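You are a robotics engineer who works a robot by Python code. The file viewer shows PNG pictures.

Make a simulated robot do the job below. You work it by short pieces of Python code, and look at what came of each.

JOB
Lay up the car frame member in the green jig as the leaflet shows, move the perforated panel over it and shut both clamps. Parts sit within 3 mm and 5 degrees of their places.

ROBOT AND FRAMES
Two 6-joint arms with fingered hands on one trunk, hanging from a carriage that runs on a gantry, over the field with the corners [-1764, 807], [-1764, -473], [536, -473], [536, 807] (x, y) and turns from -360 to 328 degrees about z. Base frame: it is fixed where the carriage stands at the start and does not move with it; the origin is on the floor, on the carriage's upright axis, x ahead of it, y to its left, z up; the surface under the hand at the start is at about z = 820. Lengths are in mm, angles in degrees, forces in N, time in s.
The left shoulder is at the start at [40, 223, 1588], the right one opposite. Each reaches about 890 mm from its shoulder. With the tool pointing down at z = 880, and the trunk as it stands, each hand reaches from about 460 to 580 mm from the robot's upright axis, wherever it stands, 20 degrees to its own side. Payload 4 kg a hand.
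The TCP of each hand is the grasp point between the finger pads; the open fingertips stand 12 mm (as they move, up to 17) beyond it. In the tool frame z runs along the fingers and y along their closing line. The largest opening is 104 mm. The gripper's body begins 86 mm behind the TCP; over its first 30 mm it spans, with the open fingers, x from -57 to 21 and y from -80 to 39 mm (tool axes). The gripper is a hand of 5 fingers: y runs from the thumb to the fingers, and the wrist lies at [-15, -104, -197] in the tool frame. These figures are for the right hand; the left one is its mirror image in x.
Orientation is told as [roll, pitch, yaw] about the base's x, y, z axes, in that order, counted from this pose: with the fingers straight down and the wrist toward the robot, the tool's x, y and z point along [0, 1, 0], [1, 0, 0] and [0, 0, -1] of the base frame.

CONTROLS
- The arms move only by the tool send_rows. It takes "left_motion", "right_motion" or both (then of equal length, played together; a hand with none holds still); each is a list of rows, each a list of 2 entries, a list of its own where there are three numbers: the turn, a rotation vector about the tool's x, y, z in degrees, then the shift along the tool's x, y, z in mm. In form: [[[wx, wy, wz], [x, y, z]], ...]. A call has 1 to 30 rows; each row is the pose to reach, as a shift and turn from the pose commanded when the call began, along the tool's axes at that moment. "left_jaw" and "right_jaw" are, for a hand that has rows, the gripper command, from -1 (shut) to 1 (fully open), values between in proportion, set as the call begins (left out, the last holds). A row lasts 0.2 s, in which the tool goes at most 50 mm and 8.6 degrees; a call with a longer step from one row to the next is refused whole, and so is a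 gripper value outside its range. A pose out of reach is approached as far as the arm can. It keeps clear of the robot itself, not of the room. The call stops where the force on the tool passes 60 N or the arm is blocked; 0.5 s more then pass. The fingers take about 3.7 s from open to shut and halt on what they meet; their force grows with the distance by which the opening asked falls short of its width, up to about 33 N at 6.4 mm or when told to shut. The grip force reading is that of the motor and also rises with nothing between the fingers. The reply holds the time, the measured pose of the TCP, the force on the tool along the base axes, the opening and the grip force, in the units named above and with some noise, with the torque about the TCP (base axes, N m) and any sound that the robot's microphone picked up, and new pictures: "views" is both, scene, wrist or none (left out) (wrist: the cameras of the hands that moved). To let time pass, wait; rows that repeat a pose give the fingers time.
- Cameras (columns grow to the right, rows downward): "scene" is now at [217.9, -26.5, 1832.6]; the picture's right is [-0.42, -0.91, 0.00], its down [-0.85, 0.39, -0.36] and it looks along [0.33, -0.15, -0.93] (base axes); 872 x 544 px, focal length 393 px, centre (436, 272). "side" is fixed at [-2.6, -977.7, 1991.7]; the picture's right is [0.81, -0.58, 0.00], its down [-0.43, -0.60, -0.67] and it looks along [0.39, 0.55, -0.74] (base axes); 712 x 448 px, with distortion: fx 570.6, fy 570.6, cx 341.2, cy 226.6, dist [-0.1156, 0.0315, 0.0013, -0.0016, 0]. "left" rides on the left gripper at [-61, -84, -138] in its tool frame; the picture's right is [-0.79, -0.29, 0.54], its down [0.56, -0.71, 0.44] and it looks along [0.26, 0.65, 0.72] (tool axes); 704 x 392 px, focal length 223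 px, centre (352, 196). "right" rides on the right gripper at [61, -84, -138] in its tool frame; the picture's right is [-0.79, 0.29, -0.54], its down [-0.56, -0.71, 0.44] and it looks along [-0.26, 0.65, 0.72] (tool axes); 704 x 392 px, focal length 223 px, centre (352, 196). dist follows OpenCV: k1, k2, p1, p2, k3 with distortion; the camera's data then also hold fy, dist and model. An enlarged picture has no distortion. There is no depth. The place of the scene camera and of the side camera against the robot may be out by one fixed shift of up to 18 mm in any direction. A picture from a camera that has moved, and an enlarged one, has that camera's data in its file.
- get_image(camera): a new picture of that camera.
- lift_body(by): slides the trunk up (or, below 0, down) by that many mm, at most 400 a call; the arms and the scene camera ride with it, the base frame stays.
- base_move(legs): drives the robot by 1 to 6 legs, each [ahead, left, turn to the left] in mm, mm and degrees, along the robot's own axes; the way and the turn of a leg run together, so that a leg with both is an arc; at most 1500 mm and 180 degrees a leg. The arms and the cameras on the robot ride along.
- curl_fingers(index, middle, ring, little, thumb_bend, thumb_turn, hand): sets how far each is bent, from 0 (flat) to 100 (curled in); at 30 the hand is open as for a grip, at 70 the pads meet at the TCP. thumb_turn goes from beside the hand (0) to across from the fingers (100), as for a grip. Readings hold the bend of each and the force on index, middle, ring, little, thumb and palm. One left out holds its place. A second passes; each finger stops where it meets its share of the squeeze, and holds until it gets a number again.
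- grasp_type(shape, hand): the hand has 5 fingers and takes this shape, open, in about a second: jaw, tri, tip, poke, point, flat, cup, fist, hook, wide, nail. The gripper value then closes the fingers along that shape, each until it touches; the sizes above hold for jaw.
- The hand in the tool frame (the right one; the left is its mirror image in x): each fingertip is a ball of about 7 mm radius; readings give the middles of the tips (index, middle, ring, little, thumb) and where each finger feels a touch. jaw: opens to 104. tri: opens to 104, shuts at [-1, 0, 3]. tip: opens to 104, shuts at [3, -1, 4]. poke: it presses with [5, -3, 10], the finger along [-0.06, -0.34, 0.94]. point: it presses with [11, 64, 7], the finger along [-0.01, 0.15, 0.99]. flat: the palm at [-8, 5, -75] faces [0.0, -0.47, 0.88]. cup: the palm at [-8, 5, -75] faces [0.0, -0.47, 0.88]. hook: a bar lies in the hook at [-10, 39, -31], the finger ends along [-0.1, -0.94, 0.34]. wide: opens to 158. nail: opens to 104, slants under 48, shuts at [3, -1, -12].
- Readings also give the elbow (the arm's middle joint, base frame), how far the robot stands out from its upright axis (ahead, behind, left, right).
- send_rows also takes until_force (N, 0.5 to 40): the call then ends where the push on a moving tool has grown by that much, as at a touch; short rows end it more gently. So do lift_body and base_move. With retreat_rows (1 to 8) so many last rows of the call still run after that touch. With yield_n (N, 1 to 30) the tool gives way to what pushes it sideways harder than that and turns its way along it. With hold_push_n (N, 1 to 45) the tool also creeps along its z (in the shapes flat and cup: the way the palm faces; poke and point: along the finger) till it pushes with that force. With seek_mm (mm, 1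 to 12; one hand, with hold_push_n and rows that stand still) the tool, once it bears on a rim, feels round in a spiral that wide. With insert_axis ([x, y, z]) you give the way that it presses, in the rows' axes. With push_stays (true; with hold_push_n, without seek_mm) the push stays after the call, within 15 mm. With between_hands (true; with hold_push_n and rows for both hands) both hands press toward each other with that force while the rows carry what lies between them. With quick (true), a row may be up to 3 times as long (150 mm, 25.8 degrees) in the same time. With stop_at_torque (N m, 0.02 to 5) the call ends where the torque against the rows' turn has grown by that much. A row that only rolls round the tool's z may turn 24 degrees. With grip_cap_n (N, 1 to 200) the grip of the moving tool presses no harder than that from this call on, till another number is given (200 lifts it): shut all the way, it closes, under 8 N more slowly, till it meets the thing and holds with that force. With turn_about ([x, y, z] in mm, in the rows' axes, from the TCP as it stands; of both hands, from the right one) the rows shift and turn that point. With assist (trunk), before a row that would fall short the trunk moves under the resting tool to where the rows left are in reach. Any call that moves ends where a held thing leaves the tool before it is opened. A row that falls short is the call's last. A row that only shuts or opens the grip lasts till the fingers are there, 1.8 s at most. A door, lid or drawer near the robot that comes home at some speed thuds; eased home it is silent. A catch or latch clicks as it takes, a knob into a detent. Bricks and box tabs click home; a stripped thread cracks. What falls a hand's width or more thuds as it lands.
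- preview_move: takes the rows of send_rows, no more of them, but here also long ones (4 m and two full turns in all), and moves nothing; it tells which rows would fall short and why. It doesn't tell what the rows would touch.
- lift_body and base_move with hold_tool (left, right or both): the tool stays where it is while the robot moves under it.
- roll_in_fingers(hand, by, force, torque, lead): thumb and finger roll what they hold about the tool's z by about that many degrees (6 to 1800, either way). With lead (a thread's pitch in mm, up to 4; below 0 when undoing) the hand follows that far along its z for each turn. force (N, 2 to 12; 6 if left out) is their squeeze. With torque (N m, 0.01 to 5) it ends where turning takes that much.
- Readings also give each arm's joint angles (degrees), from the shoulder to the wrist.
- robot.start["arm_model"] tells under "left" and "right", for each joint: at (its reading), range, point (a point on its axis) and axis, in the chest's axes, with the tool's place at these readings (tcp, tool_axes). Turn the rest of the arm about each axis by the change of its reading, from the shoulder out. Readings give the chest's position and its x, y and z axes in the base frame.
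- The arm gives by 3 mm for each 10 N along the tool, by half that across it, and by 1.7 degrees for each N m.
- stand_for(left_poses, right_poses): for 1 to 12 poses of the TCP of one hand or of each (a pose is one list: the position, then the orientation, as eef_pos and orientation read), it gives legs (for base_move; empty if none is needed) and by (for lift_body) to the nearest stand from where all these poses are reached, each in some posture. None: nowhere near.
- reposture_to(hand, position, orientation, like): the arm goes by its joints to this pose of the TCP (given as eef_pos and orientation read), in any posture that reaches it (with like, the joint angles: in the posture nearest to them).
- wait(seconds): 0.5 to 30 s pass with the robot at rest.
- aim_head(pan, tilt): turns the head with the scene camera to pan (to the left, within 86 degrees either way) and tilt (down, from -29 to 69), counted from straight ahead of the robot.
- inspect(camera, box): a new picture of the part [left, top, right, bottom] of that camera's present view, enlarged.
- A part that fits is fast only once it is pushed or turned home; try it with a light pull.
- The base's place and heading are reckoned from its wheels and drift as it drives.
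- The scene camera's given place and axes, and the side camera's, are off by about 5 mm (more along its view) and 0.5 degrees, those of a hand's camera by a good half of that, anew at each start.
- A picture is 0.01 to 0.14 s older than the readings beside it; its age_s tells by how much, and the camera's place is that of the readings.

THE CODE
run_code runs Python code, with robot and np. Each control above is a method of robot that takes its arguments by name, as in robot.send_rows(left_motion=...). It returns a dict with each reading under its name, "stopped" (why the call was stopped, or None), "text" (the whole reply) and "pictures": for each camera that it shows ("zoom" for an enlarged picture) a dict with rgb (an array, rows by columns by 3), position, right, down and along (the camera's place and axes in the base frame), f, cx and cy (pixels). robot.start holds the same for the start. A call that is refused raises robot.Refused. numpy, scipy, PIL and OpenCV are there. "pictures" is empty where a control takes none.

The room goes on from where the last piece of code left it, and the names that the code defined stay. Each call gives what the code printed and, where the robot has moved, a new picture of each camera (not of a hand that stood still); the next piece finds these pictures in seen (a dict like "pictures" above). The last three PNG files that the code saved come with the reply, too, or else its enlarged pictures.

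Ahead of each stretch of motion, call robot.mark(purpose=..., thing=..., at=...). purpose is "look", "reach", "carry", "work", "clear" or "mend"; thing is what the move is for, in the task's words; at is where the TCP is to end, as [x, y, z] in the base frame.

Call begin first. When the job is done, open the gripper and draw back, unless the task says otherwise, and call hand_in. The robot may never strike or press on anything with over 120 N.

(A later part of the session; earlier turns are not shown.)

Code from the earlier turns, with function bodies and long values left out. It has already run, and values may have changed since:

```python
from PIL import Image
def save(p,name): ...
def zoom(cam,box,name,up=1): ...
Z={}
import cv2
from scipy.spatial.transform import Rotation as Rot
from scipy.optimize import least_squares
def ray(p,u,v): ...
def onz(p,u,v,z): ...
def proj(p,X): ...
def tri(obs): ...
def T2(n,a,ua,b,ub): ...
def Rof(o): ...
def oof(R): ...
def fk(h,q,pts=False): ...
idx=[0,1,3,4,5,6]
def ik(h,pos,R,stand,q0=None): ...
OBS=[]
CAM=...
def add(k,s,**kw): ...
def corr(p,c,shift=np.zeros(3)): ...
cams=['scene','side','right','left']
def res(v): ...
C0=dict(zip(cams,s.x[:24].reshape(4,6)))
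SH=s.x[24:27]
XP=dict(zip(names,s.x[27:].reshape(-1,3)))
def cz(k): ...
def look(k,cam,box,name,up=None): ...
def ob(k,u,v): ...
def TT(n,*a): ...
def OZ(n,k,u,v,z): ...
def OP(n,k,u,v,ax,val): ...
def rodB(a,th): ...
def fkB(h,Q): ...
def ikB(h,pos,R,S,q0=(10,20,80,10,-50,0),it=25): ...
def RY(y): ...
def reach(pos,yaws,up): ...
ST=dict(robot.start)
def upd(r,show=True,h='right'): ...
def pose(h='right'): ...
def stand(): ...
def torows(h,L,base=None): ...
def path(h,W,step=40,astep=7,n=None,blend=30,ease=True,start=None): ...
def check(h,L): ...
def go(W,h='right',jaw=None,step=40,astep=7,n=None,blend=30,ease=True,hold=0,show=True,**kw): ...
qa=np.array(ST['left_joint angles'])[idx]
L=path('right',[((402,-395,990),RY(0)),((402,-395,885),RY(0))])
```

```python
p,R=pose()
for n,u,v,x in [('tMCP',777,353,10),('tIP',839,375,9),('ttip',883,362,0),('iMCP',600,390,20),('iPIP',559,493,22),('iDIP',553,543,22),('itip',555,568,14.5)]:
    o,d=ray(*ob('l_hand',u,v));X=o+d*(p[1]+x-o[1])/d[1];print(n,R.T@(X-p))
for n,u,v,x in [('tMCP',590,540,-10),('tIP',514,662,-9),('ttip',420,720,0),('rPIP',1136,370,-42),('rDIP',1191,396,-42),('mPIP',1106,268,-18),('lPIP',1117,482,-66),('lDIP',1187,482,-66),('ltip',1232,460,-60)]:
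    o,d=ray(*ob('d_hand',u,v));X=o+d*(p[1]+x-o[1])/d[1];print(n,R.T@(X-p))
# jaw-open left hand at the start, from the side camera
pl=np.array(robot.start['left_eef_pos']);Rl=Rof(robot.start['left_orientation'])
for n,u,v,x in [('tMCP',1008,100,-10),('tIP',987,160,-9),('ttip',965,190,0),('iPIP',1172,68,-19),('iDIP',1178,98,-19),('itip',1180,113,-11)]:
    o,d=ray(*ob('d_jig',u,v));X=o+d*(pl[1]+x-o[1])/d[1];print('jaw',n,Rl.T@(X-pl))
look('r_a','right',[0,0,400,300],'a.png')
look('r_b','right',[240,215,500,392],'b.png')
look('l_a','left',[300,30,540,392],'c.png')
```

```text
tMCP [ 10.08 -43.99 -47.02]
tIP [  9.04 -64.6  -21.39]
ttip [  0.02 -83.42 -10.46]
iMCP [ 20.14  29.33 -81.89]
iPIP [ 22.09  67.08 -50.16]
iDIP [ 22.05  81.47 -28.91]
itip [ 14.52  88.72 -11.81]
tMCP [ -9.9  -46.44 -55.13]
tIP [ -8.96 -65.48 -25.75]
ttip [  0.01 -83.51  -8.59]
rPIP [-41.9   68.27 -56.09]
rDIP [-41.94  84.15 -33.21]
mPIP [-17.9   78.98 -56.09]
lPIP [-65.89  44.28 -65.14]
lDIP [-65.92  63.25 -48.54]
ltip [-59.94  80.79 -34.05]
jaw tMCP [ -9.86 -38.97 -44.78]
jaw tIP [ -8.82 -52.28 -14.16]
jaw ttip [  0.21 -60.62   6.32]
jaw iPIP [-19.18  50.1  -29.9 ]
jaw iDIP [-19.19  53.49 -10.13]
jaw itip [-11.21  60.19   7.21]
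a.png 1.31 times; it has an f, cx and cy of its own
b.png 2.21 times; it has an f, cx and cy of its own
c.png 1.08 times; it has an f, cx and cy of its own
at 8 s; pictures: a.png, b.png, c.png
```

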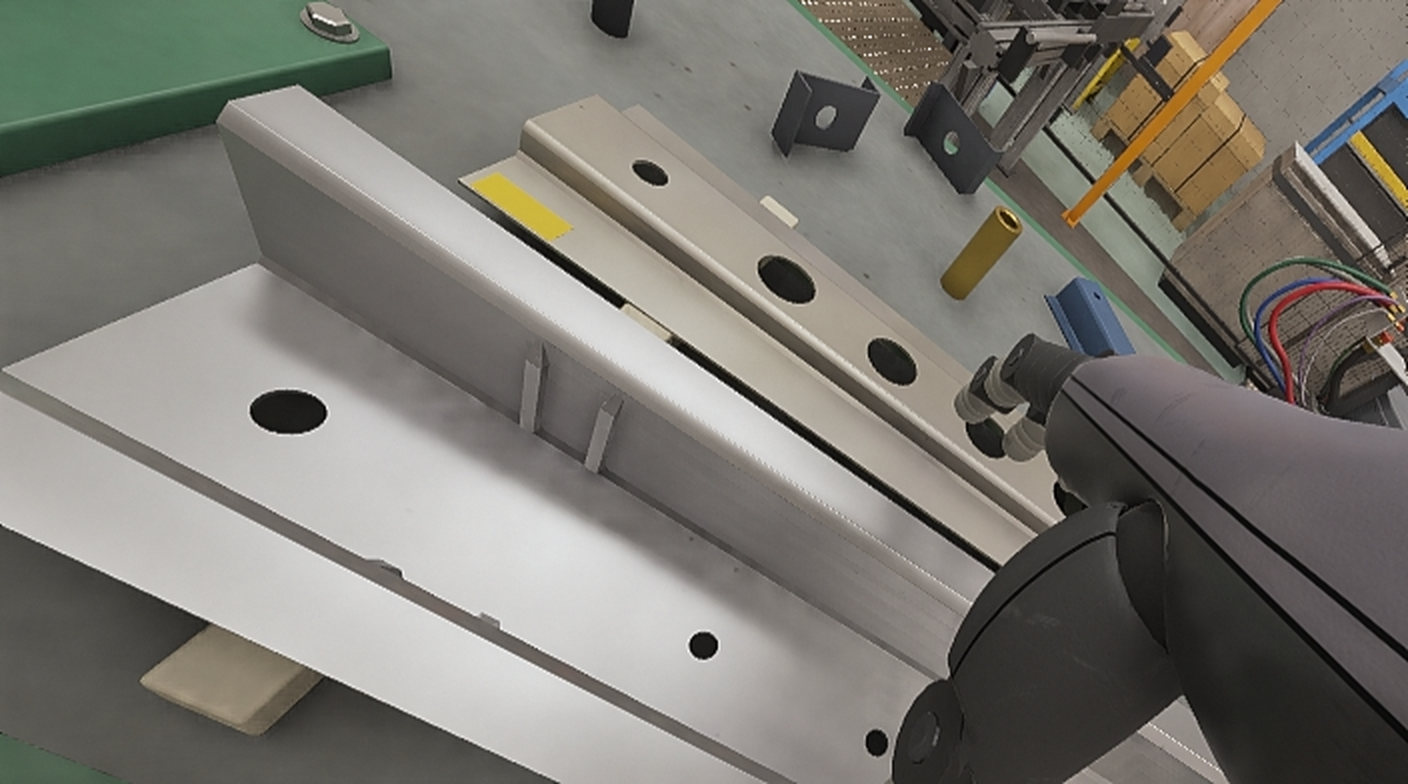

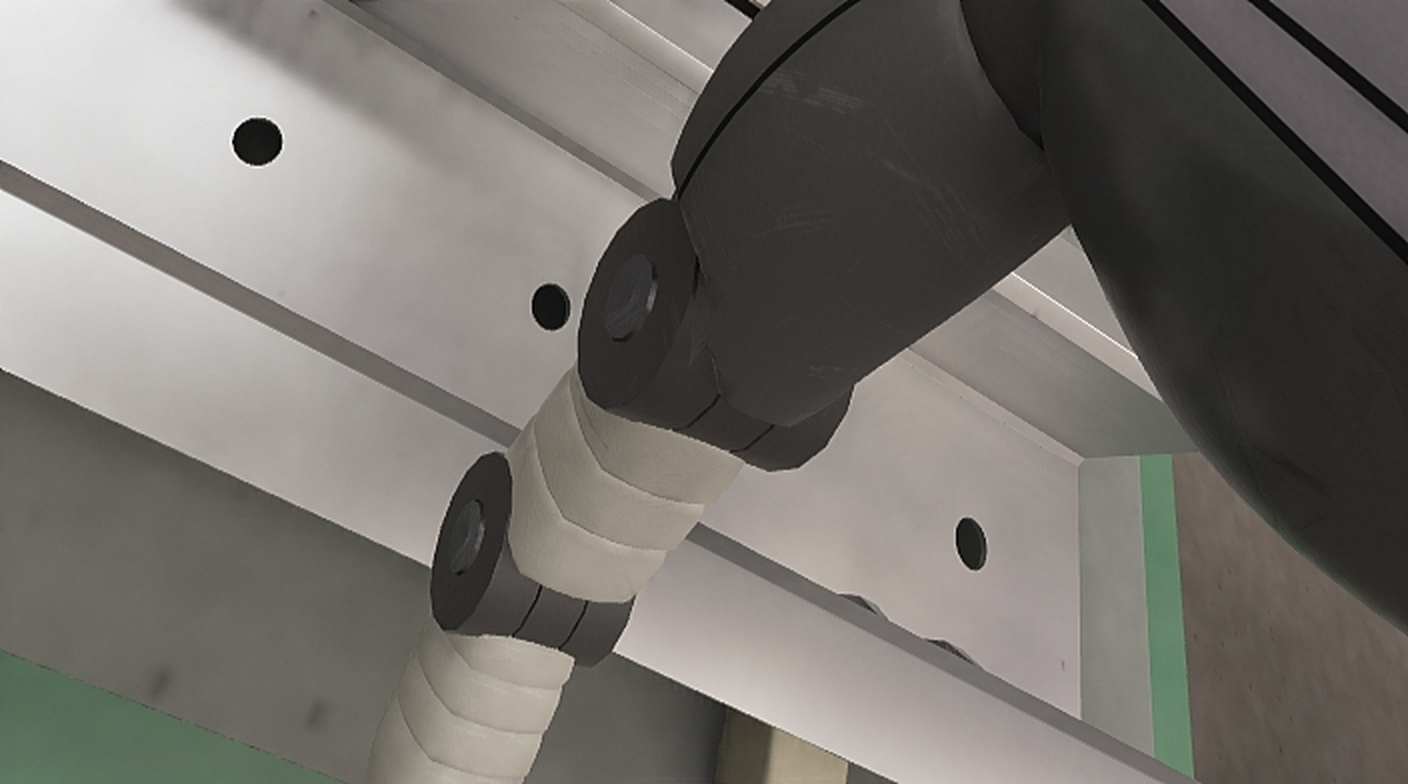

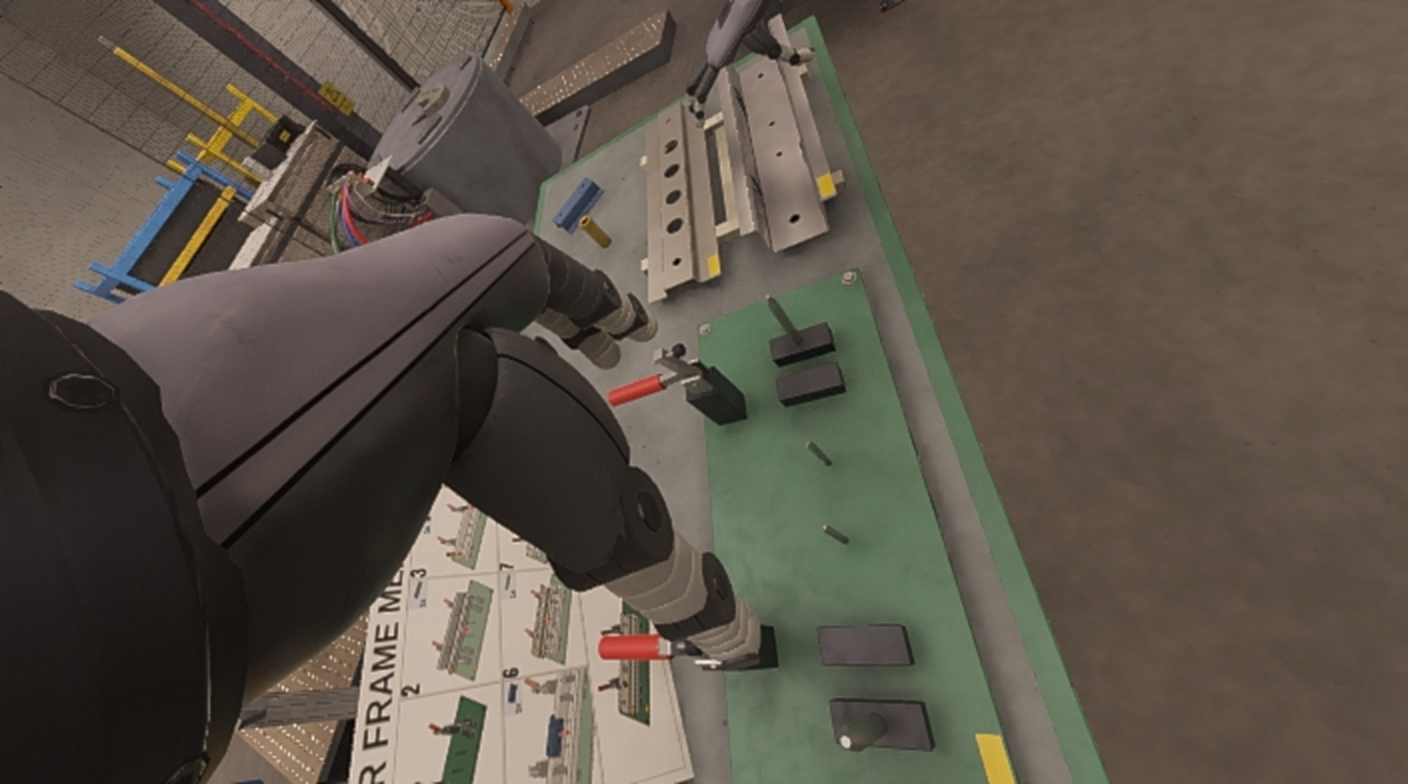

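```python
from scipy import ndimage as ndi
SZ={'scene':(872,544),'side':(712,448),'left':(704,392),'right':(704,392)}
OD=np.zeros(3)  # world = Rz(OD[2])*(reported - PV) + PV + OD[:2]
PV=np.array([426.,187,0])
def Rz(a): return Rot.from_euler('z',a,degrees=True).as_matrix()
def toW(p,od=None):
    od=OD if od is None else od; return Rz(od[2])@(np.array(p,float)-PV)+PV+[od[0],od[1],0]
def toB(p): return Rz(-OD[2])@(np.array(p,float)-PV-[OD[0],OD[1],0])+PV
def cw(p,cam,od=None,C=None,sh=None):
    od=OD if od is None else od;C=C or C0;sh=SH if sh is None else sh
    q=corr(p,C[cam],sh if cam in('scene','side') else np.zeros(3))
    if cam!='side':
        q['position']=toW(q['position'],od);M=Rz(od[2])
        for k in('right','down','along'): q[k]=M@q[k]
    return q
def cz(k): return cw(Z[k],CAM[k])
FULL={}
def refresh(*cs):
    for c in cs or SZ: FULL[c]=robot.get_image(camera=c)['pictures'][c]
def snap(cam,X,zf=5):
    p=cw(FULL[cam],cam)
    if (np.array(X)-p['position'])@p['along']<=0: return None
    u,v=proj(p,X);W,H=SZ[cam]
    if cam=='side':
        x,y=(u-p['cx'])/p['f'],(v-p['cy'])/p['f'];r2=x*x+y*y;k=1-.1156*r2+.0315*r2*r2;u,v=p['cx']+p['f']*x*k,p['cy']+p['f']*y*k
    if not(2<u<W-2 and 2<v<H-2): return None
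    w,h=W/zf,H/zf;l=np.clip(u-w/2,0,W-w);t=np.clip(v-h/2,0,H-h)
    return robot.inspect(camera=cam,box=[int(l),int(t),int(l+w),int(t+h)])['pictures']['zoom']
def samp(q,Pts):
    uv=proj(q,Pts)-.5
    return cv2.remap(np.asarray(q['rgb']).astype(np.float32),uv[...,0].astype(np.float32),uv[...,1].astype(np.float32),cv2.INTER_CUBIC,borderMode=cv2.BORDER_REPLICATE)
def ortho(q,X,hx,hy=None,res=.2):
    hy=hy or hx;gx=np.arange(hx,-hx-1e-6,-res);gy=np.arange(hy,-hy-1e-6,-res)
    A,B=np.meshgrid(gx,gy,indexing='ij')
    return samp(q,np.stack([X[0]+A,X[1]+B,np.full_like(A,X[2])],-1))
def circle(q,X,r,sign,search=6):
    # sign +1: dark inside, -1: bright inside
    X=np.array(X,float);th=np.linspace(0,2*np.pi,48,endpoint=False);D=np.c_[np.cos(th),np.sin(th),0*th]
    g=np.arange(-search,search+.01,.4);Cc=np.array([[a,b,0] for a in g for b in g])+X;e=min(1.2,r*.4)
    val=lambda P: np.sqrt(np.clip(samp(q,P)[...,0],0,None))
    sc=np.clip(sign*(val(Cc[:,None]+D*(r+e))-val(Cc[:,None]+D*(r-e))),-2,4).mean(1);c=Cc[sc.argmax()];rr=r
    for it in range(3):
        rs=rr+np.linspace(-1.3*e,1.3*e,27);I=samp(q,c+D[:,None]*rs[None,:,None])[...,0]
        Gd=sign*ndi.gaussian_filter1d(I,2.5,axis=1,order=1,mode='nearest');w=np.clip(Gd-.5*Gd.max(1,keepdims=True),0,None)+1e-9
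        E=c+D*((w*rs).sum(1)/w.sum(1))[:,None];wt=np.clip(Gd.max(1)/max(np.median(Gd.max(1)),1e-6),0,1)
        s=least_squares(lambda v:wt*(np.linalg.norm(E[:,:2]-v[:2],axis=1)-v[2]),np.r_[c[:2],rr],loss='cauchy',f_scale=.2)
        c=np.r_[s.x[:2],X[2]];rr=s.x[2]
    return c,rr,sc.max(),np.median(np.abs(s.fun))
TILES=[]
def tile(q,c,r,label):
    h=max(r*1.8,8);im=np.clip(ortho(q,c,h,res=h/80),0,255).astype(np.uint8)[:160,:160].copy()
    for a in range(0,360,30): cv2.circle(im,(int(round(80+r*80/h*np.cos(np.radians(a)))),int(round(80+r*80/h*np.sin(np.radians(a))))),1,(255,0,0),-1)
    cv2.putText(im,label,(2,12),0,.42,(0,255,255),1);TILES.append(im)
def sheet(name='t.png'):
    T=list(TILES);TILES.clear()
    if not T: return
    while len(T)%8: T.append(np.zeros_like(T[0]))
    Image.fromarray(np.vstack([np.hstack(T[i:i+8]) for i in range(0,len(T),8)])).save(name)
def find(cam,X,r,sign,label='',search=6,zf=None):
    d=np.linalg.norm(np.array(X)-FULL[cam]['position'])
    p=snap(cam,X,zf or (5.5 if d>330 else 3))
    if p is None: return None
    q=cw(p,cam);c,rr,sc,e=circle(q,X,r,sign,search);tile(q,c,rr,cam[:2]+' '+label+' %.1f'%sc)
    return dict(cam=cam,p=p,uv=proj(q,c),c=c,r=rr,sc=sc,e=e,n=label)
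XP.update(pinR=np.array([426.4,1.6,958.2]),pinM1=np.array([425.6,226.8,904.4]),ch4=np.array([401.8,-579.9,839.6]),p6=np.array([587.4,-579.4,855.25]),p5=np.array([587.3,-499.4,855.25]))
FE={'boltFR':(8.7,-1),'boltNR':(8.7,-1),'boltNL':(8.7,-1),'boltFL':(8.7,-1),'pinL':(3,-1),'pinR':(2.4,-1),'pinM1':(1.8,-1),'pinM2':(1.8,-1),'ch1':(8.3,1),'ch2':(5.4,1),'ch3':(5.4,1),'ch4':(6.3,1),'p1':(8.2,1),'p2':(16,1),'p3':(16,1),'p4':(16,1),'p5':(16,1),'p6':(6.3,1),'gold':(8.5,1),'black':(6.5,1),'b1':(4.5,1),'b2':(4.5,1)}
for b in('boltFR','boltNR','boltNL','boltFL'): XP[b][2]=833.5
refresh();O2=[]
for cam,ns in [('scene','boltFR boltNR boltNL pinL pinR pinM1 pinM2 ch1 ch2 p1 p3 p5 p6 gold black b1 b2'),('side','boltFR boltNL pinL pinR pinM1 pinM2 ch3 ch4 p1 p3 p5 p6 gold black b2'),('right','ch1 ch2 ch3 ch4 p1 p2 p3'),('left','boltFR boltNR pinL pinR pinM1 pinM2 ch1 ch2 ch3 ch4 p1 p3 gold b2')]:
    for n in ns.split():
        o=find(cam,XP[n],*FE[n],label=n)
        if o: O2.append(o);print(cam,n,o['c']-XP[n],'r %.2f sc %.1f e %.2f'%(o['r'],o['sc'],o['e']))
sheet()
```

```text
scene boltFR [0.87 0.04 0.  ] r 9.14 sc 3.7 e 0.05
scene boltNR [ 0.59 -0.53  0.  ] r 9.11 sc 3.8 e 0.04
scene boltNL [0.25 1.14 0.  ] r 9.07 sc 3.3 e 0.05
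scene pinL [0.51 0.3  0.  ] r 2.87 sc 3.9 e 0.03
scene pinR [0.39 0.02 0.  ] r 2.23 sc 4.0 e 0.03
scene pinM1 [0.47 0.5  0.  ] r 1.50 sc 4.0 e 0.02
scene pinM2 [0.47 0.15 0.  ] r 1.49 sc 4.0 e 0.03
scene ch1 [0.15 0.14 0.  ] r 8.20 sc 4.0 e 0.03
scene ch2 [0.34 0.18 0.  ] r 5.31 sc 4.0 e 0.03
scene p1 [0.33 0.15 0.  ] r 8.24 sc 4.0 e 0.04
scene p3 [ 0.33 -0.06  0.  ] r 16.27 sc 4.0 e 0.05
scene p5 [ 0.28 -0.27  0.  ] r 16.30 sc 4.0 e 0.06
scene p6 [ 0.39 -0.52  0.  ] r 6.30 sc 4.0 e 0.04
scene gold [-0.39  0.54  0.  ] r 8.56 sc 4.0 e 0.16
scene black [0.33 0.34 0.  ] r 7.09 sc 4.0 e 0.10
scene b1 [0.24 0.24 0.  ] r 4.27 sc 4.0 e 0.05
scene b2 [0.39 0.2  0.  ] r 4.27 sc 4.0 e 0.04
side boltFR [0.56 0.75 0.  ] r 9.11 sc 3.2 e 0.05
side boltNL [0.27 1.05 0.  ] r 9.02 sc 1.7 e 0.07
side pinL [0.1 0.2 0. ] r 2.85 sc 1.5 e 0.06
side pinR [-0.09  1.05  0.  ] r 2.12 sc 3.3 e 0.02
side pinM1 [0.18 0.59 0.  ] r 1.56 sc 3.5 e 0.05
side pinM2 [0.19 0.45 0.  ] r 1.44 sc 2.8 e 0.03
side ch3 [-0.35  0.24  0.  ] r 5.30 sc 4.0 e 0.02
side ch4 [-0.11  0.01  0.  ] r 6.21 sc 4.0 e 0.02
side p1 [-0.24  0.06  0.  ] r 8.28 sc 4.0 e 0.03
side p3 [-0.13  0.11  0.  ] r 16.28 sc 4.0 e 0.05
side p5 [-0.12  0.1   0.  ] r 16.28 sc 4.0 e 0.06
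side p6 [-0.09 -0.08  0.  ] r 6.29 sc 4.0 e 0.02
side gold [-0.78 -0.53  0.  ] r 8.48 sc 4.0 e 0.13
side black [-0.71 -0.99  0.  ] r 6.39 sc 3.9 e 0.10
side b2 [0.11 0.1  0.  ] r 4.33 sc 4.0 e 0.02
right ch1 [0.72 0.22 0.  ] r 8.29 sc 4.0 e 0.04
right ch2 [0.64 0.03 0.  ] r 5.35 sc 4.0 e 0.03
right ch3 [ 0.42 -0.21  0.  ] r 5.37 sc 4.0 e 0.02
right ch4 [ 0.42 -0.84  0.  ] r 6.32 sc 4.0 e 0.02
right p1 [1.48 0.04 0.  ] r 8.39 sc 4.0 e 0.05
right p2 [1.32 0.   0.  ] r 16.41 sc 4.0 e 0.06
right p3 [ 1.28 -0.5   0.  ] r 16.40 sc 4.0 e 0.06
left boltFR [1.1  1.18 0.  ] r 9.13 sc 2.5 e 0.10
left boltNR [0.75 0.5  0.  ] r 9.12 sc 2.8 e 0.05
left pinL [0.68 1.5  0.  ] r 2.89 sc 4.0 e 0.02
left pinR [0.43 0.76 0.  ] r 2.14 sc 2.1 e 0.03
left pinM1 [0.59 1.69 0.  ] r 1.46 sc 4.0 e 0.02
left pinM2 [0.66 1.35 0.  ] r 1.46 sc 3.7 e 0.02
left ch1 [0.32 2.5  0.  ] r 8.10 sc 4.0 e 0.05
left ch2 [0.49 2.82 0.  ] r 5.12 sc 4.0 e 0.04
left ch3 [0.38 3.03 0.  ] r 5.16 sc 4.0 e 0.08
left ch4 [0.57 3.1  0.  ] r 6.07 sc 4.0 e 0.10
left p1 [0.31 2.33 0.  ] r 8.16 sc 4.0 e 0.07
left p3 [0.29 2.55 0.  ] r 16.14 sc 4.0 e 0.06
left gold [-0.97  4.45  0.  ] r 7.88 sc 4.0 e 0.28
left b2 [-0.26  3.55  0.  ] r 3.99 sc 3.9 e 0.09
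at 8 s; pictures: t.png
```

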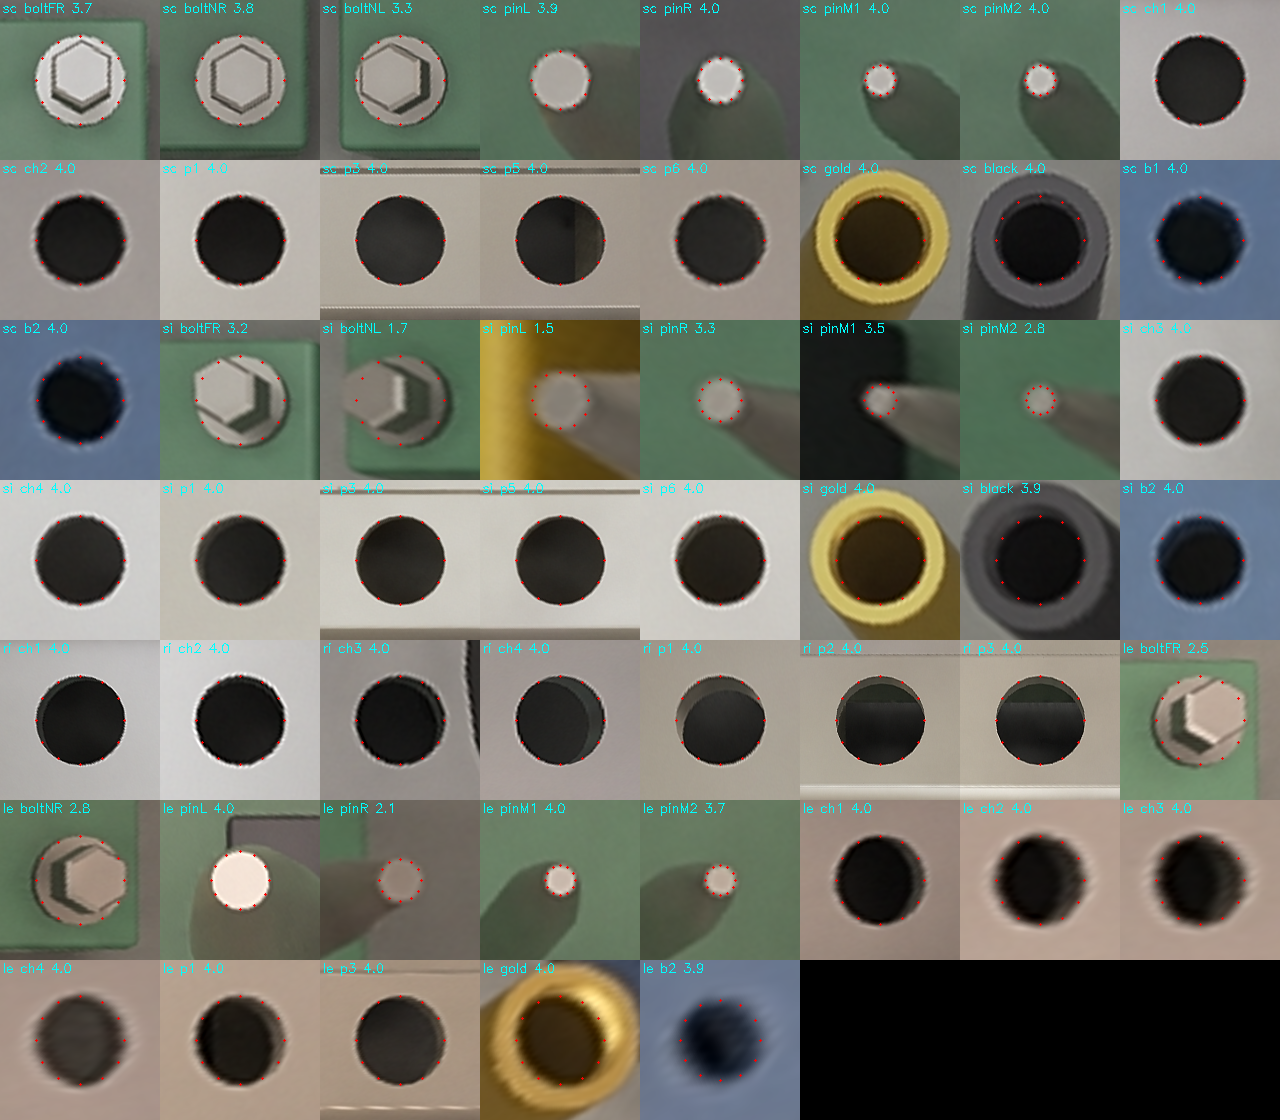

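```python
O2=[o for o in O2 if o['n'] not in('gold','black')]
for cam,n,r,sg in [('scene','gold',12.7,-1),('side','gold',12.7,-1),('scene','boltFL',9,-1),('side','boltFL',9,-1),('scene','p2',16,1),('side','p2',16,1),('scene','p4',16,1),('side','p4',16,1)]:
    o=find(cam,XP[n],r,sg,label=n);print(cam,n,o['c']-XP[n],o['r'],o['sc'],o['e'])
    if o['sc']>1.5 and o['e']<.12: O2.append(o)
sheet()
ALL=[dict(cam=CAM[k],p=Z[k],uv=np.array([u,v]),n=(n+'top' if n.startswith('bolt') else n),s=.6) for k,n,u,v in OBS if n!='p0NL']+[dict(o,s=.4) for o in O2]
names=[n for n in dict.fromkeys(o['n'] for o in ALL) if len({o['cam'] for o in ALL if o['n']==n})>1]
X0=np.array([tri([(cw(o['p'],o['cam']),*o['uv']) for o in ALL if o['n']==n])[0] for n in names])
levels=[['boltFRtop','boltNRtop','boltNLtop','boltFLtop'],['boltFR','boltNR','boltNL'],['ch1','ch2','ch3','ch4'],['chFL','chNL','chNR','chFR'],['p1','p2','p3','p4','p5','p6'],['pFL','pNL','pNR'],['gold','black'],['pinM1','pinM2'],['b1','b2'],['zA1','zA2','zA3','zA4','zB1','zB2','zB3','zB4']]
def res(v):
    C=dict(zip(cams,v[:24].reshape(4,6)));sh=v[24:27];X=dict(zip(names,v[27:].reshape(-1,3)))
    r=[(proj(corr(o['p'],C[o['cam']],sh*(o['cam'] in('scene','side'))),X[o['n']])-o['uv'])/o['s'] for o in ALL if o['n'] in X]
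    pr=[C['scene']/[.4,.4,.4,3,3,6],C['side']/[.4,.4,.4,3,3,6],C['right']/[.25,.25,.25,1.8,1.8,3],C['left']/[.25,.25,.25,1.8,1.8,3],sh/9]
    lv=[(np.array([X[n][2] for n in L])-np.mean([X[n][2] for n in L]))/0.1 for L in levels]
    ds=[np.array([np.linalg.norm(X[a][:2]-X[b][:2])-370 for a,b in[('ch1','ch4'),('p1','p6'),('pinL','pinR')]])/.05]
    return np.concatenate(r+pr+lv+ds)
s=least_squares(res,np.r_[np.concatenate([C0[c] for c in cams]),SH,X0.ravel()],loss='soft_l1',max_nfev=25)
print(s.x[:24].reshape(4,6),s.x[24:27],np.sqrt(np.mean(s.fun**2)))
C0=dict(zip(cams,s.x[:24].reshape(4,6)));SH=s.x[24:27];XP.update(zip(names,s.x[27:].reshape(-1,3)))
for n in names: print(n,XP[n])
for bx in (-20,-50,-80):
  for h,pos in [('right',(350,-603,890)),('left',(454,-187,890))]:
    for dz in (0,150): print(bx,h,dz,*ikB(h,np.add(pos,[0,0,dz]),RY(0),(bx,-395,0,1540)))
```

```text
scene gold [0.3  0.18 0.  ] 12.763229069339392 3.1643677 0.06013798422608947
side gold [-0.09  0.    0.  ] 12.745460347596866 3.2947788 0.05139543206933049
scene boltFL [5.05 6.78 0.  ] 8.800765013234754 0.53992873 0.2477971645616944
side boltFL [0.3  0.42 0.  ] 8.708492862711115 1.9002126 0.12948066057153618
scene p2 [0.3  0.32 0.  ] 16.25823797785108 4.0 0.05489431907713295
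side p2 [-0.22  0.33  0.  ] 16.27698816190998 4.0 0.05647044114526245
scene p4 [0.17 0.14 0.  ] 16.286336599074847 4.0 0.045538645044973305
side p4 [-0.23  0.38  0.  ] 16.289703456654156 4.0 0.056009263047746116
[[-0.33 -0.35  0.01  1.39 -0.19  1.09]
 [ 0.01 -0.19  0.01 -0.5  -2.56  2.3 ]
 [ 0.21  0.08 -0.03  1.11 -1.75  4.39]
 [-0.15 -0.13  0.25 -0.97  2.63  2.53]] [3.66 5.06 9.58] 0.4544449008300531
boltFRtop [559.   -78.58 836.83]
boltNRtop [356.97 -78.63 836.83]
boltNLtop [355.71 452.35 836.84]
boltFLtop [557.2  453.32 836.84]
pinL [427.08 372.28 959.13]
pinM2 [427.7  147.23 905.07]
ch1 [ 403.66 -207.99  839.42]
ch2 [ 404.04 -352.9   839.42]
ch3 [ 404.24 -432.91  839.4 ]
chFL [ 467.33 -163.45  894.04]
chNL [ 339.75 -163.55  894.03]
chNR [ 341.28 -623.96  894.04]
chFR [ 468.49 -623.02  894.04]
p1 [ 588.6  -207.48  855.26]
p2 [ 588.86 -287.44  855.28]
p3 [ 589.08 -357.42  855.29]
p4 [ 589.35 -427.42  855.29]
pFL [ 651.98 -162.85  839.05]
pNL [ 524.85 -163.02  839.05]
pNR [ 526.32 -623.58  839.05]
gold [ 763.76 -373.48  887.22]
b1 [ 871.75 -491.78  847.24]
b2 [ 813.42 -546.55  847.25]
zA1 [ 832.63 -229.63  866.73]
zA2 [ 823.35 -245.13  866.73]
zA3 [ 758.71 -202.98  866.73]
zA4 [ 749.02 -218.51  866.73]
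zB1 [ 921.7  -260.7   866.73]
zB2 [ 936.58 -269.11  866.74]
zB3 [ 903.8  -337.76  866.76]
zB4 [ 919.65 -345.35  866.73]
black [733.73 -92.24 887.24]
boltFR [559.31 -78.46 834.71]
boltNR [357.29 -79.09 834.71]
boltNL [355.82 452.91 834.7 ]
pinR [428.13   2.28 959.26]
pinM1 [427.49 227.27 905.06]
p5 [ 589.51 -497.45  855.29]
p6 [ 589.75 -577.48  855.29]
ch4 [ 404.57 -578.    839.44]
-20 right 0 [[-15.54  -9.44  88.72  -9.72 -36.19   0.36]] [13.56]
-20 right 150 [[-18.12 -16.42 119.46 -10.39 -63.6   -8.93]] [6.58]
-20 left 0 [[  1.36  -7.67  72.26 -10.43 -36.84   3.9 ]] [15.33]
-20 left 150 [[ -1.04 -11.96 103.57 -10.35 -65.27  -3.06]] [11.04]
-50 right 0 [[-10.82  -8.93  84.71  -9.98 -36.95   1.37]] [14.07]
-50 right 150 [[-13.09 -15.03 115.33 -10.61 -64.64  -7.05]] [7.97]
-50 left 0 [[  6.68  -7.18  65.84 -10.63 -35.8    5.02]] [15.82]
-50 left 150 [[  3.78 -10.89  98.08 -10.06 -64.73  -1.68]] [12.11]
-80 right 0 [[ -6.    -8.42  80.14 -10.18 -37.26   2.38]] [14.58]
-80 right 150 [[ -8.16 -13.72 110.83 -10.61 -65.22  -5.33]] [9.28]
-80 left 0 [[ 12.39  -6.7   58.28 -10.94 -34.01   6.3 ]] [16.3]
-80 left 150 [[  8.64  -9.91  92.12  -9.73 -63.72  -0.4 ]] [13.09]
at 8 s; pictures: t.png
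```

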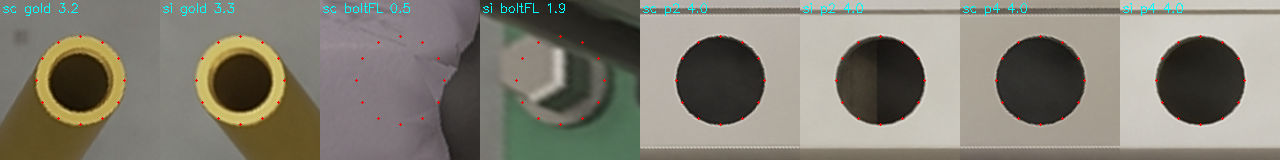

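```python
def drive(x,y,hd=None,**kw):
    b=stand();t=toB([x,y,0]);turn=0 if hd is None else hd-OD[2]-b[2]
    d=Rz(-b[2])@np.array([t[0]-b[0],t[1]-b[1],0])
    return upd(robot.base_move(legs=[[float(d[0]),float(d[1]),float(turn)]],**kw))
def WB(p,R): return toB(p),Rz(-OD[2])@R
def wpose(h='right'):
    p,R=pose(h);return toW(p),Rz(OD[2])@R
def go2(WL,WR,jaw=None,step=40,astep=7,blend=30,hold=0,n=None,ease=True,**kw):
    WL=[WB(*w) for w in WL];WR=[WB(*w) for w in WR]
    n=n or max(len(path('left',WL,step,astep)),len(path('right',WR,step,astep)));a={}
    for h,W in(('left',WL),('right',WR)):
        L=path(h,W,step,astep,n,blend,ease);a[h+'_motion']=torows(h,L+[L[-1]]*hold)
        if jaw is not None: a[h+'_jaw']=float(jaw)
    r=robot.send_rows(**a,**kw);upd(r,True,'left');upd(dict(r,text=''),True,'right');return r
def J(w): return 2*w/104-1
def localize(ns,cam='scene',search=14):
    global OD
    refresh();Os=[]
    for n in ns.split():
        o=find(cam,XP[n],*FE[n],label=n,search=search)
        if o and o['sc']>2.4 and o['e']<.12 and abs(o['r']-FE[n][0])<.6: Os.append(o)
    s=least_squares(lambda od:np.concatenate([(onz(cw(o['p'],cam,od),*o['uv'],XP[o['n']][2])-XP[o['n']])[:2] for o in Os]),OD,loss='soft_l1',f_scale=.5)
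    OD=s.x;print('OD',OD,{o['n']:e.round(1).tolist() for o,e in zip(Os,s.fun.reshape(-1,2))})
for b in('boltFR','boltNR','boltNL','boltFL'): FE[b]=(9.1,-1)
FE.update(gold=(12.75,-1),pinM1=(1.5,-1),pinM2=(1.5,-1),pinR=(2.2,-1),pinL=(2.87,-1),b1=(4.3,1),b2=(4.3,1))
for n in('p2','p3','p4','p5'): FE[n]=(16.3,1)
robot.mark(purpose='reach',thing='channel of the frame member',at=[352,-601,890])
drive(-25,-393)
localize('boltFR boltNR ch1 ch2 ch3 ch4 p1 p3 p6 b1 gold');sheet()
upd(robot.grasp_type(shape='tri',hand='right'),False);upd(robot.grasp_type(shape='tri',hand='left'),False)
go2([((455.6,-185,1000),RY(0.15)),((455.6,-185,925),RY(0.15))],[((356,-640,940),RY(0.15)),((352.6,-601,925),RY(0.15))],jaw=J(44))
for h in('left','right'): print(ST[h+'_fingertips'],ST[h+'_bend'],wpose(h)[0])
```

```text
t 10.4 stopped None | pos [372.4, -788.1, 925.8] ori [0.1, 0.0, -0.2] F [0.0, 0.6, -0.1] M [-0.02, -0.02, 0.0] w 155.1 g 0.1 ff [0.0, 0.0, 0.0, 0.0, 0.0, 0.0] base [-29.7, -392.5, -0.4] chest [-26.5, -392.6, 1587.7]
OD [ 1.34 -0.03 -0.01] {'boltFR': [-0.0, -0.1], 'boltNR': [0.0, 0.0], 'ch1': [0.0, 0.0], 'ch2': [0.0, -0.0], 'ch3': [0.1, -0.0], 'ch4': [0.1, 0.1], 'p1': [0.0, 0.0], 'p3': [-0.0, -0.0], 'p6': [0.0, 0.1], 'b1': [-0.2, 0.0], 'gold': [-0.1, -0.0]}
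t 15.5 stopped None | pos [454.5, -184.2, 925.0] ori [0.0, -0.2, 0.0] F [0.0, -0.4, -0.1] M [-0.02, 0.01, -0.03] w 43.6 g 0.1 ff [0.0, 0.0, 0.1, 0.1, 0.0, 0.0] base [-29.7, -392.9, -0.4] chest [-26.5, -393.0, 1587.7]
    left joints allow a turn about the tool's z of: [90.0, -30.0]
    right joints allow a turn about the tool's z of: [10.0, -180.0]
t 15.5 stopped None | pos [352.0, -600.3, 924.3] ori [-0.1, 0.0, 0.3] F [-0.1, -0.3, 0.8] M [0.0, -0.01, -0.01] w 41.0 g 0.0 ff [0.1, 0.0, 0.1, 0.0, 0.0, 0.0] base [-29.7, -392.9, -0.4] chest [-26.5, -393.0, 1587.7]
    
[[-8.2, 28.7, 3.8], [9.7, 28.9, 3.5], [26.1, -7.6, -55.1], [42.0, -9.6, -62.7], [0.4, -30.7, 3.1]] [53.0, 53.0, 95.0, 96.0, 53.0, 100.0] [ 455.8  -184.23  925.  ]
[[8.3, 28.6, 3.8], [-10.4, 28.9, 3.4], [-25.8, -6.9, -54.9], [-42.3, -8.7, -61.8], [0.2, -29.7, 3.3]] [53.0, 53.0, 95.0, 96.0, 54.0, 100.0] [ 353.26 -600.32  924.3 ]
at 15 s; pictures: scene, right, left, side, t.png
```

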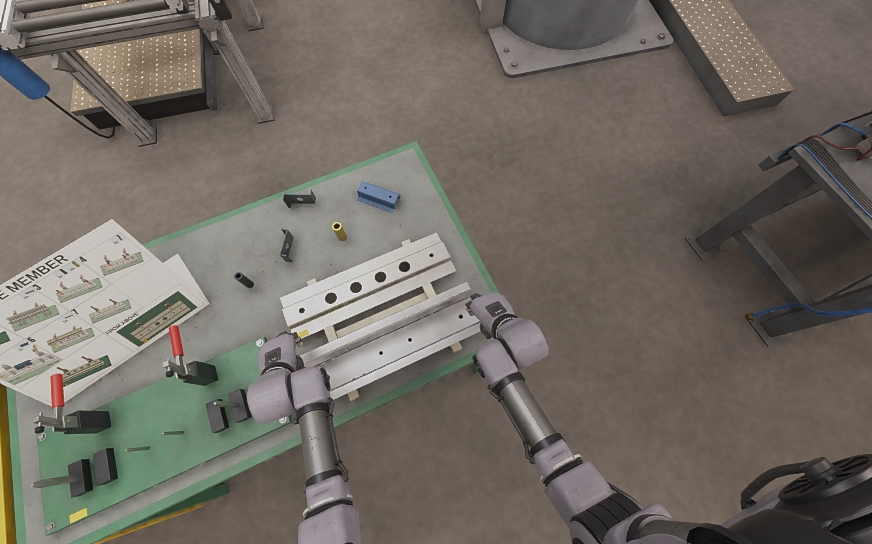

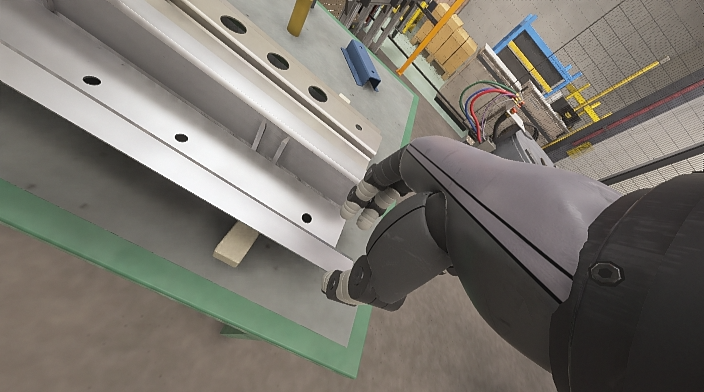

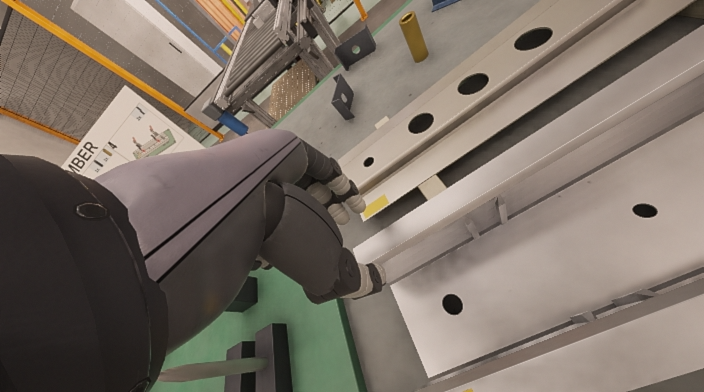

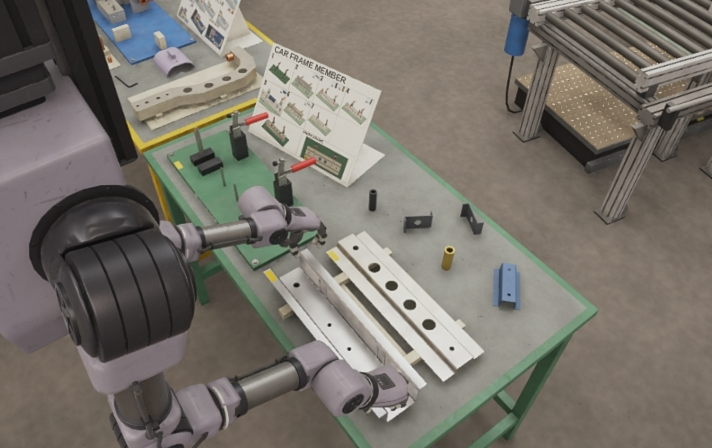

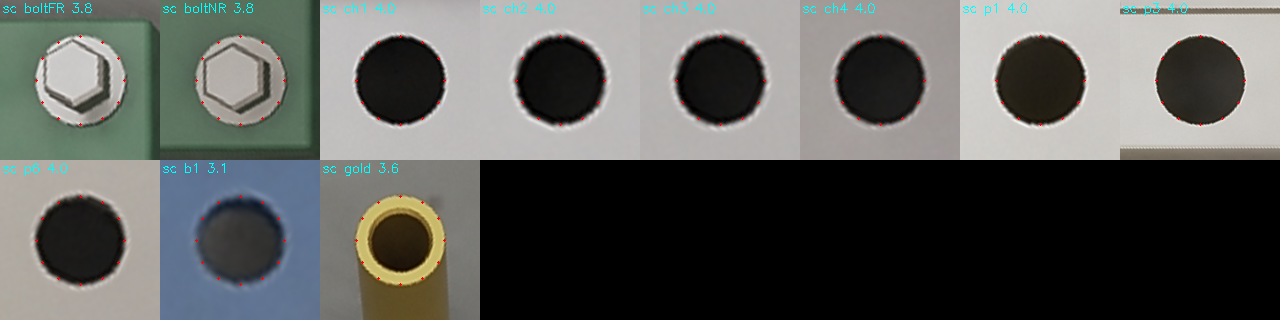

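```python
refresh();HO=[]
for cam,ns in [('right','ch2 ch3 ch4 p4'),('left','ch1 ch2 p2 p3')]:
    for n in ns.split():
        o=find(cam,XP[n],*FE[n],label=n);o['od']=OD.copy();o['X']=XP[n].copy();HO.append(o);print(cam,n,o['c']-XP[n],round(o['sc'],1))
TILES.clear()
print(robot.preview_move(left_motion=[[[0,0,0],[0,0,38]],[[0,0,0],[0,0,-110]]],right_motion=[[[0,0,0],[0,0,38]],[[0,0,0],[0,0,-110]]])['text'])
go2([((455.6,-185,887.5),RY(0.15))],[((352.6,-601,887.5),RY(0.15))],step=15)
z=[[[0,0,0],[0,0,0]]]
r=robot.send_rows(left_motion=z,right_motion=z,left_jaw=-1,right_jaw=-1);upd(r,h='left');upd(r)
for h in('left','right'): print(ST[h+'_fingertips'],ST[h+'_bend'],wpose(h)[0])
```

```text
right ch2 [ 0.02 -1.22  0.  ] 4.0
right ch3 [ 0.12 -1.03  0.  ] 4.0
right ch4 [ 0.32 -0.84  0.  ] 4.0
right p4 [-0.21 -1.02  0.  ] 4.0
left ch1 [1.2  1.11 0.  ] 4.0
left ch2 [1.55 0.84 0.  ] 4.0
left p2 [1.84 1.35 0.  ] 4.0
left p3 [2.01 1.13 0.  ] 4.0
right hand would fall short: row 2 (row 2: the arm would meet the robot's body; short by 43.0 mm and 0.0 degrees; the last pose is in reach with the trunk moved by -200.0 mm; with assist the robot looks for a place from which the rows are in reach)
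left fingertips at the last pose, as now bent (base frame): [[483.0, -192.0, 1031.0], [483.0, -174.0, 1031.0], [447.0, -158.0, 1090.0], [444.0, -142.0, 1097.0], [424.0, -185.0, 1032.0]]
right fingertips at the last pose, as now bent (base frame): [[380.0, -592.0, 1030.0], [380.0, -610.0, 1030.0], [344.0, -626.0, 1089.0], [342.0, -642.0, 1096.0], [321.0, -600.0, 1031.0]]
t 16.9 stopped None | pos [454.2, -185.9, 887.1] ori [0.1, 0.4, 0.0] F [0.2, 0.1, 0.0] M [-0.03, 0.01, 0.01] w 43.6 g 0.1 ff [0.1, 0.0, 0.0, 0.1, 0.1, 0.0] base [-29.7, -392.9, -0.4] chest [-26.5, -393.0, 1587.7]
    left joints allow a turn about the tool's z of: [70.0, 0.0]
    right joints allow a turn about the tool's z of: [0.0, -140.0]
t 16.9 stopped None | pos [349.0, -600.5, 886.9] ori [-0.1, 0.0, 0.3] F [-0.4, 0.5, 1.2] M [-0.04, 0.01, 0.0] w 41.0 g 0.1 ff [0.1, 0.0, 0.0, 0.1, 0.0, 0.0] base [-29.7, -392.9, -0.4] chest [-26.5, -393.0, 1587.7]
    
t 19.2 stopped None | pos [451.7, -184.8, 887.3] ori [0.1, 1.2, 0.1] F [-1.7, -1.0, 0.1] M [-0.01, 0.57, 0.09] w 6.2 g 33.0 ff [20.4, 12.0, 0.0, 0.1, 31.4, 0.1] base [-29.8, -392.9, -0.4] chest [-26.8, -393.0, 1587.6]
    left_touch: [[-7.0, 12.9, -10.4], [10.4, 12.7, -9.8], -, -, [0.4, -11.9, 1.7]]
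    right_touch: [[7.7, 10.4, 4.9], [-10.6, 10.9, 4.1], -, -, [-1.1, -12.8, -11.5]]
    left joints allow a turn about the tool's z of: [70.0, 0.0]
    right joints allow a turn about the tool's z of: [0.0, -140.0]
t 19.2 stopped None | pos [348.1, -599.7, 886.3] ori [-0.1, -1.3, 0.2] F [0.6, 2.1, 0.4] M [0.03, -0.83, -0.04] w 14.5 g 33.0 ff [20.2, 15.7, 0.0, 0.0, 37.4, 0.1] base [-29.8, -392.9, -0.4] chest [-26.8, -393.0, 1587.6]
    left_touch: [[-7.0, 12.9, -10.4], [10.4, 12.7, -9.8], -, -, [0.4, -11.9, 1.7]]
    right_touch: [[7.7, 10.4, 4.9], [-10.6, 10.9, 4.1], -, -, [-1.1, -12.8, -11.5]]
    left joints allow a turn about the tool's z of: [70.0, 0.0]
    right joints allow a turn about the tool's z of: [0.0, -140.0]
[[-5.3, 7.9, 3.0], [9.6, 1.4, 0.6], [25.7, -6.7, -61.3], [41.9, -10.1, -66.8], [0.4, -16.6, 1.9]] [70.0, 72.0, 99.0, 100.0, 62.0, 100.0] [ 453.   -184.83  887.3 ]
[[6.8, 14.7, 3.4], [-10.4, 14.4, 2.8], [-26.9, -5.6, -64.2], [-42.8, -9.6, -68.1], [-0.4, -10.0, 1.9]] [64.0, 65.0, 100.0, 100.0, 65.0, 100.0] [ 349.36 -599.72  886.3 ]
at 19 s; pictures: scene, right, left, side, 130_zoom.png, 131_zoom.png, 132_zoom.png
```

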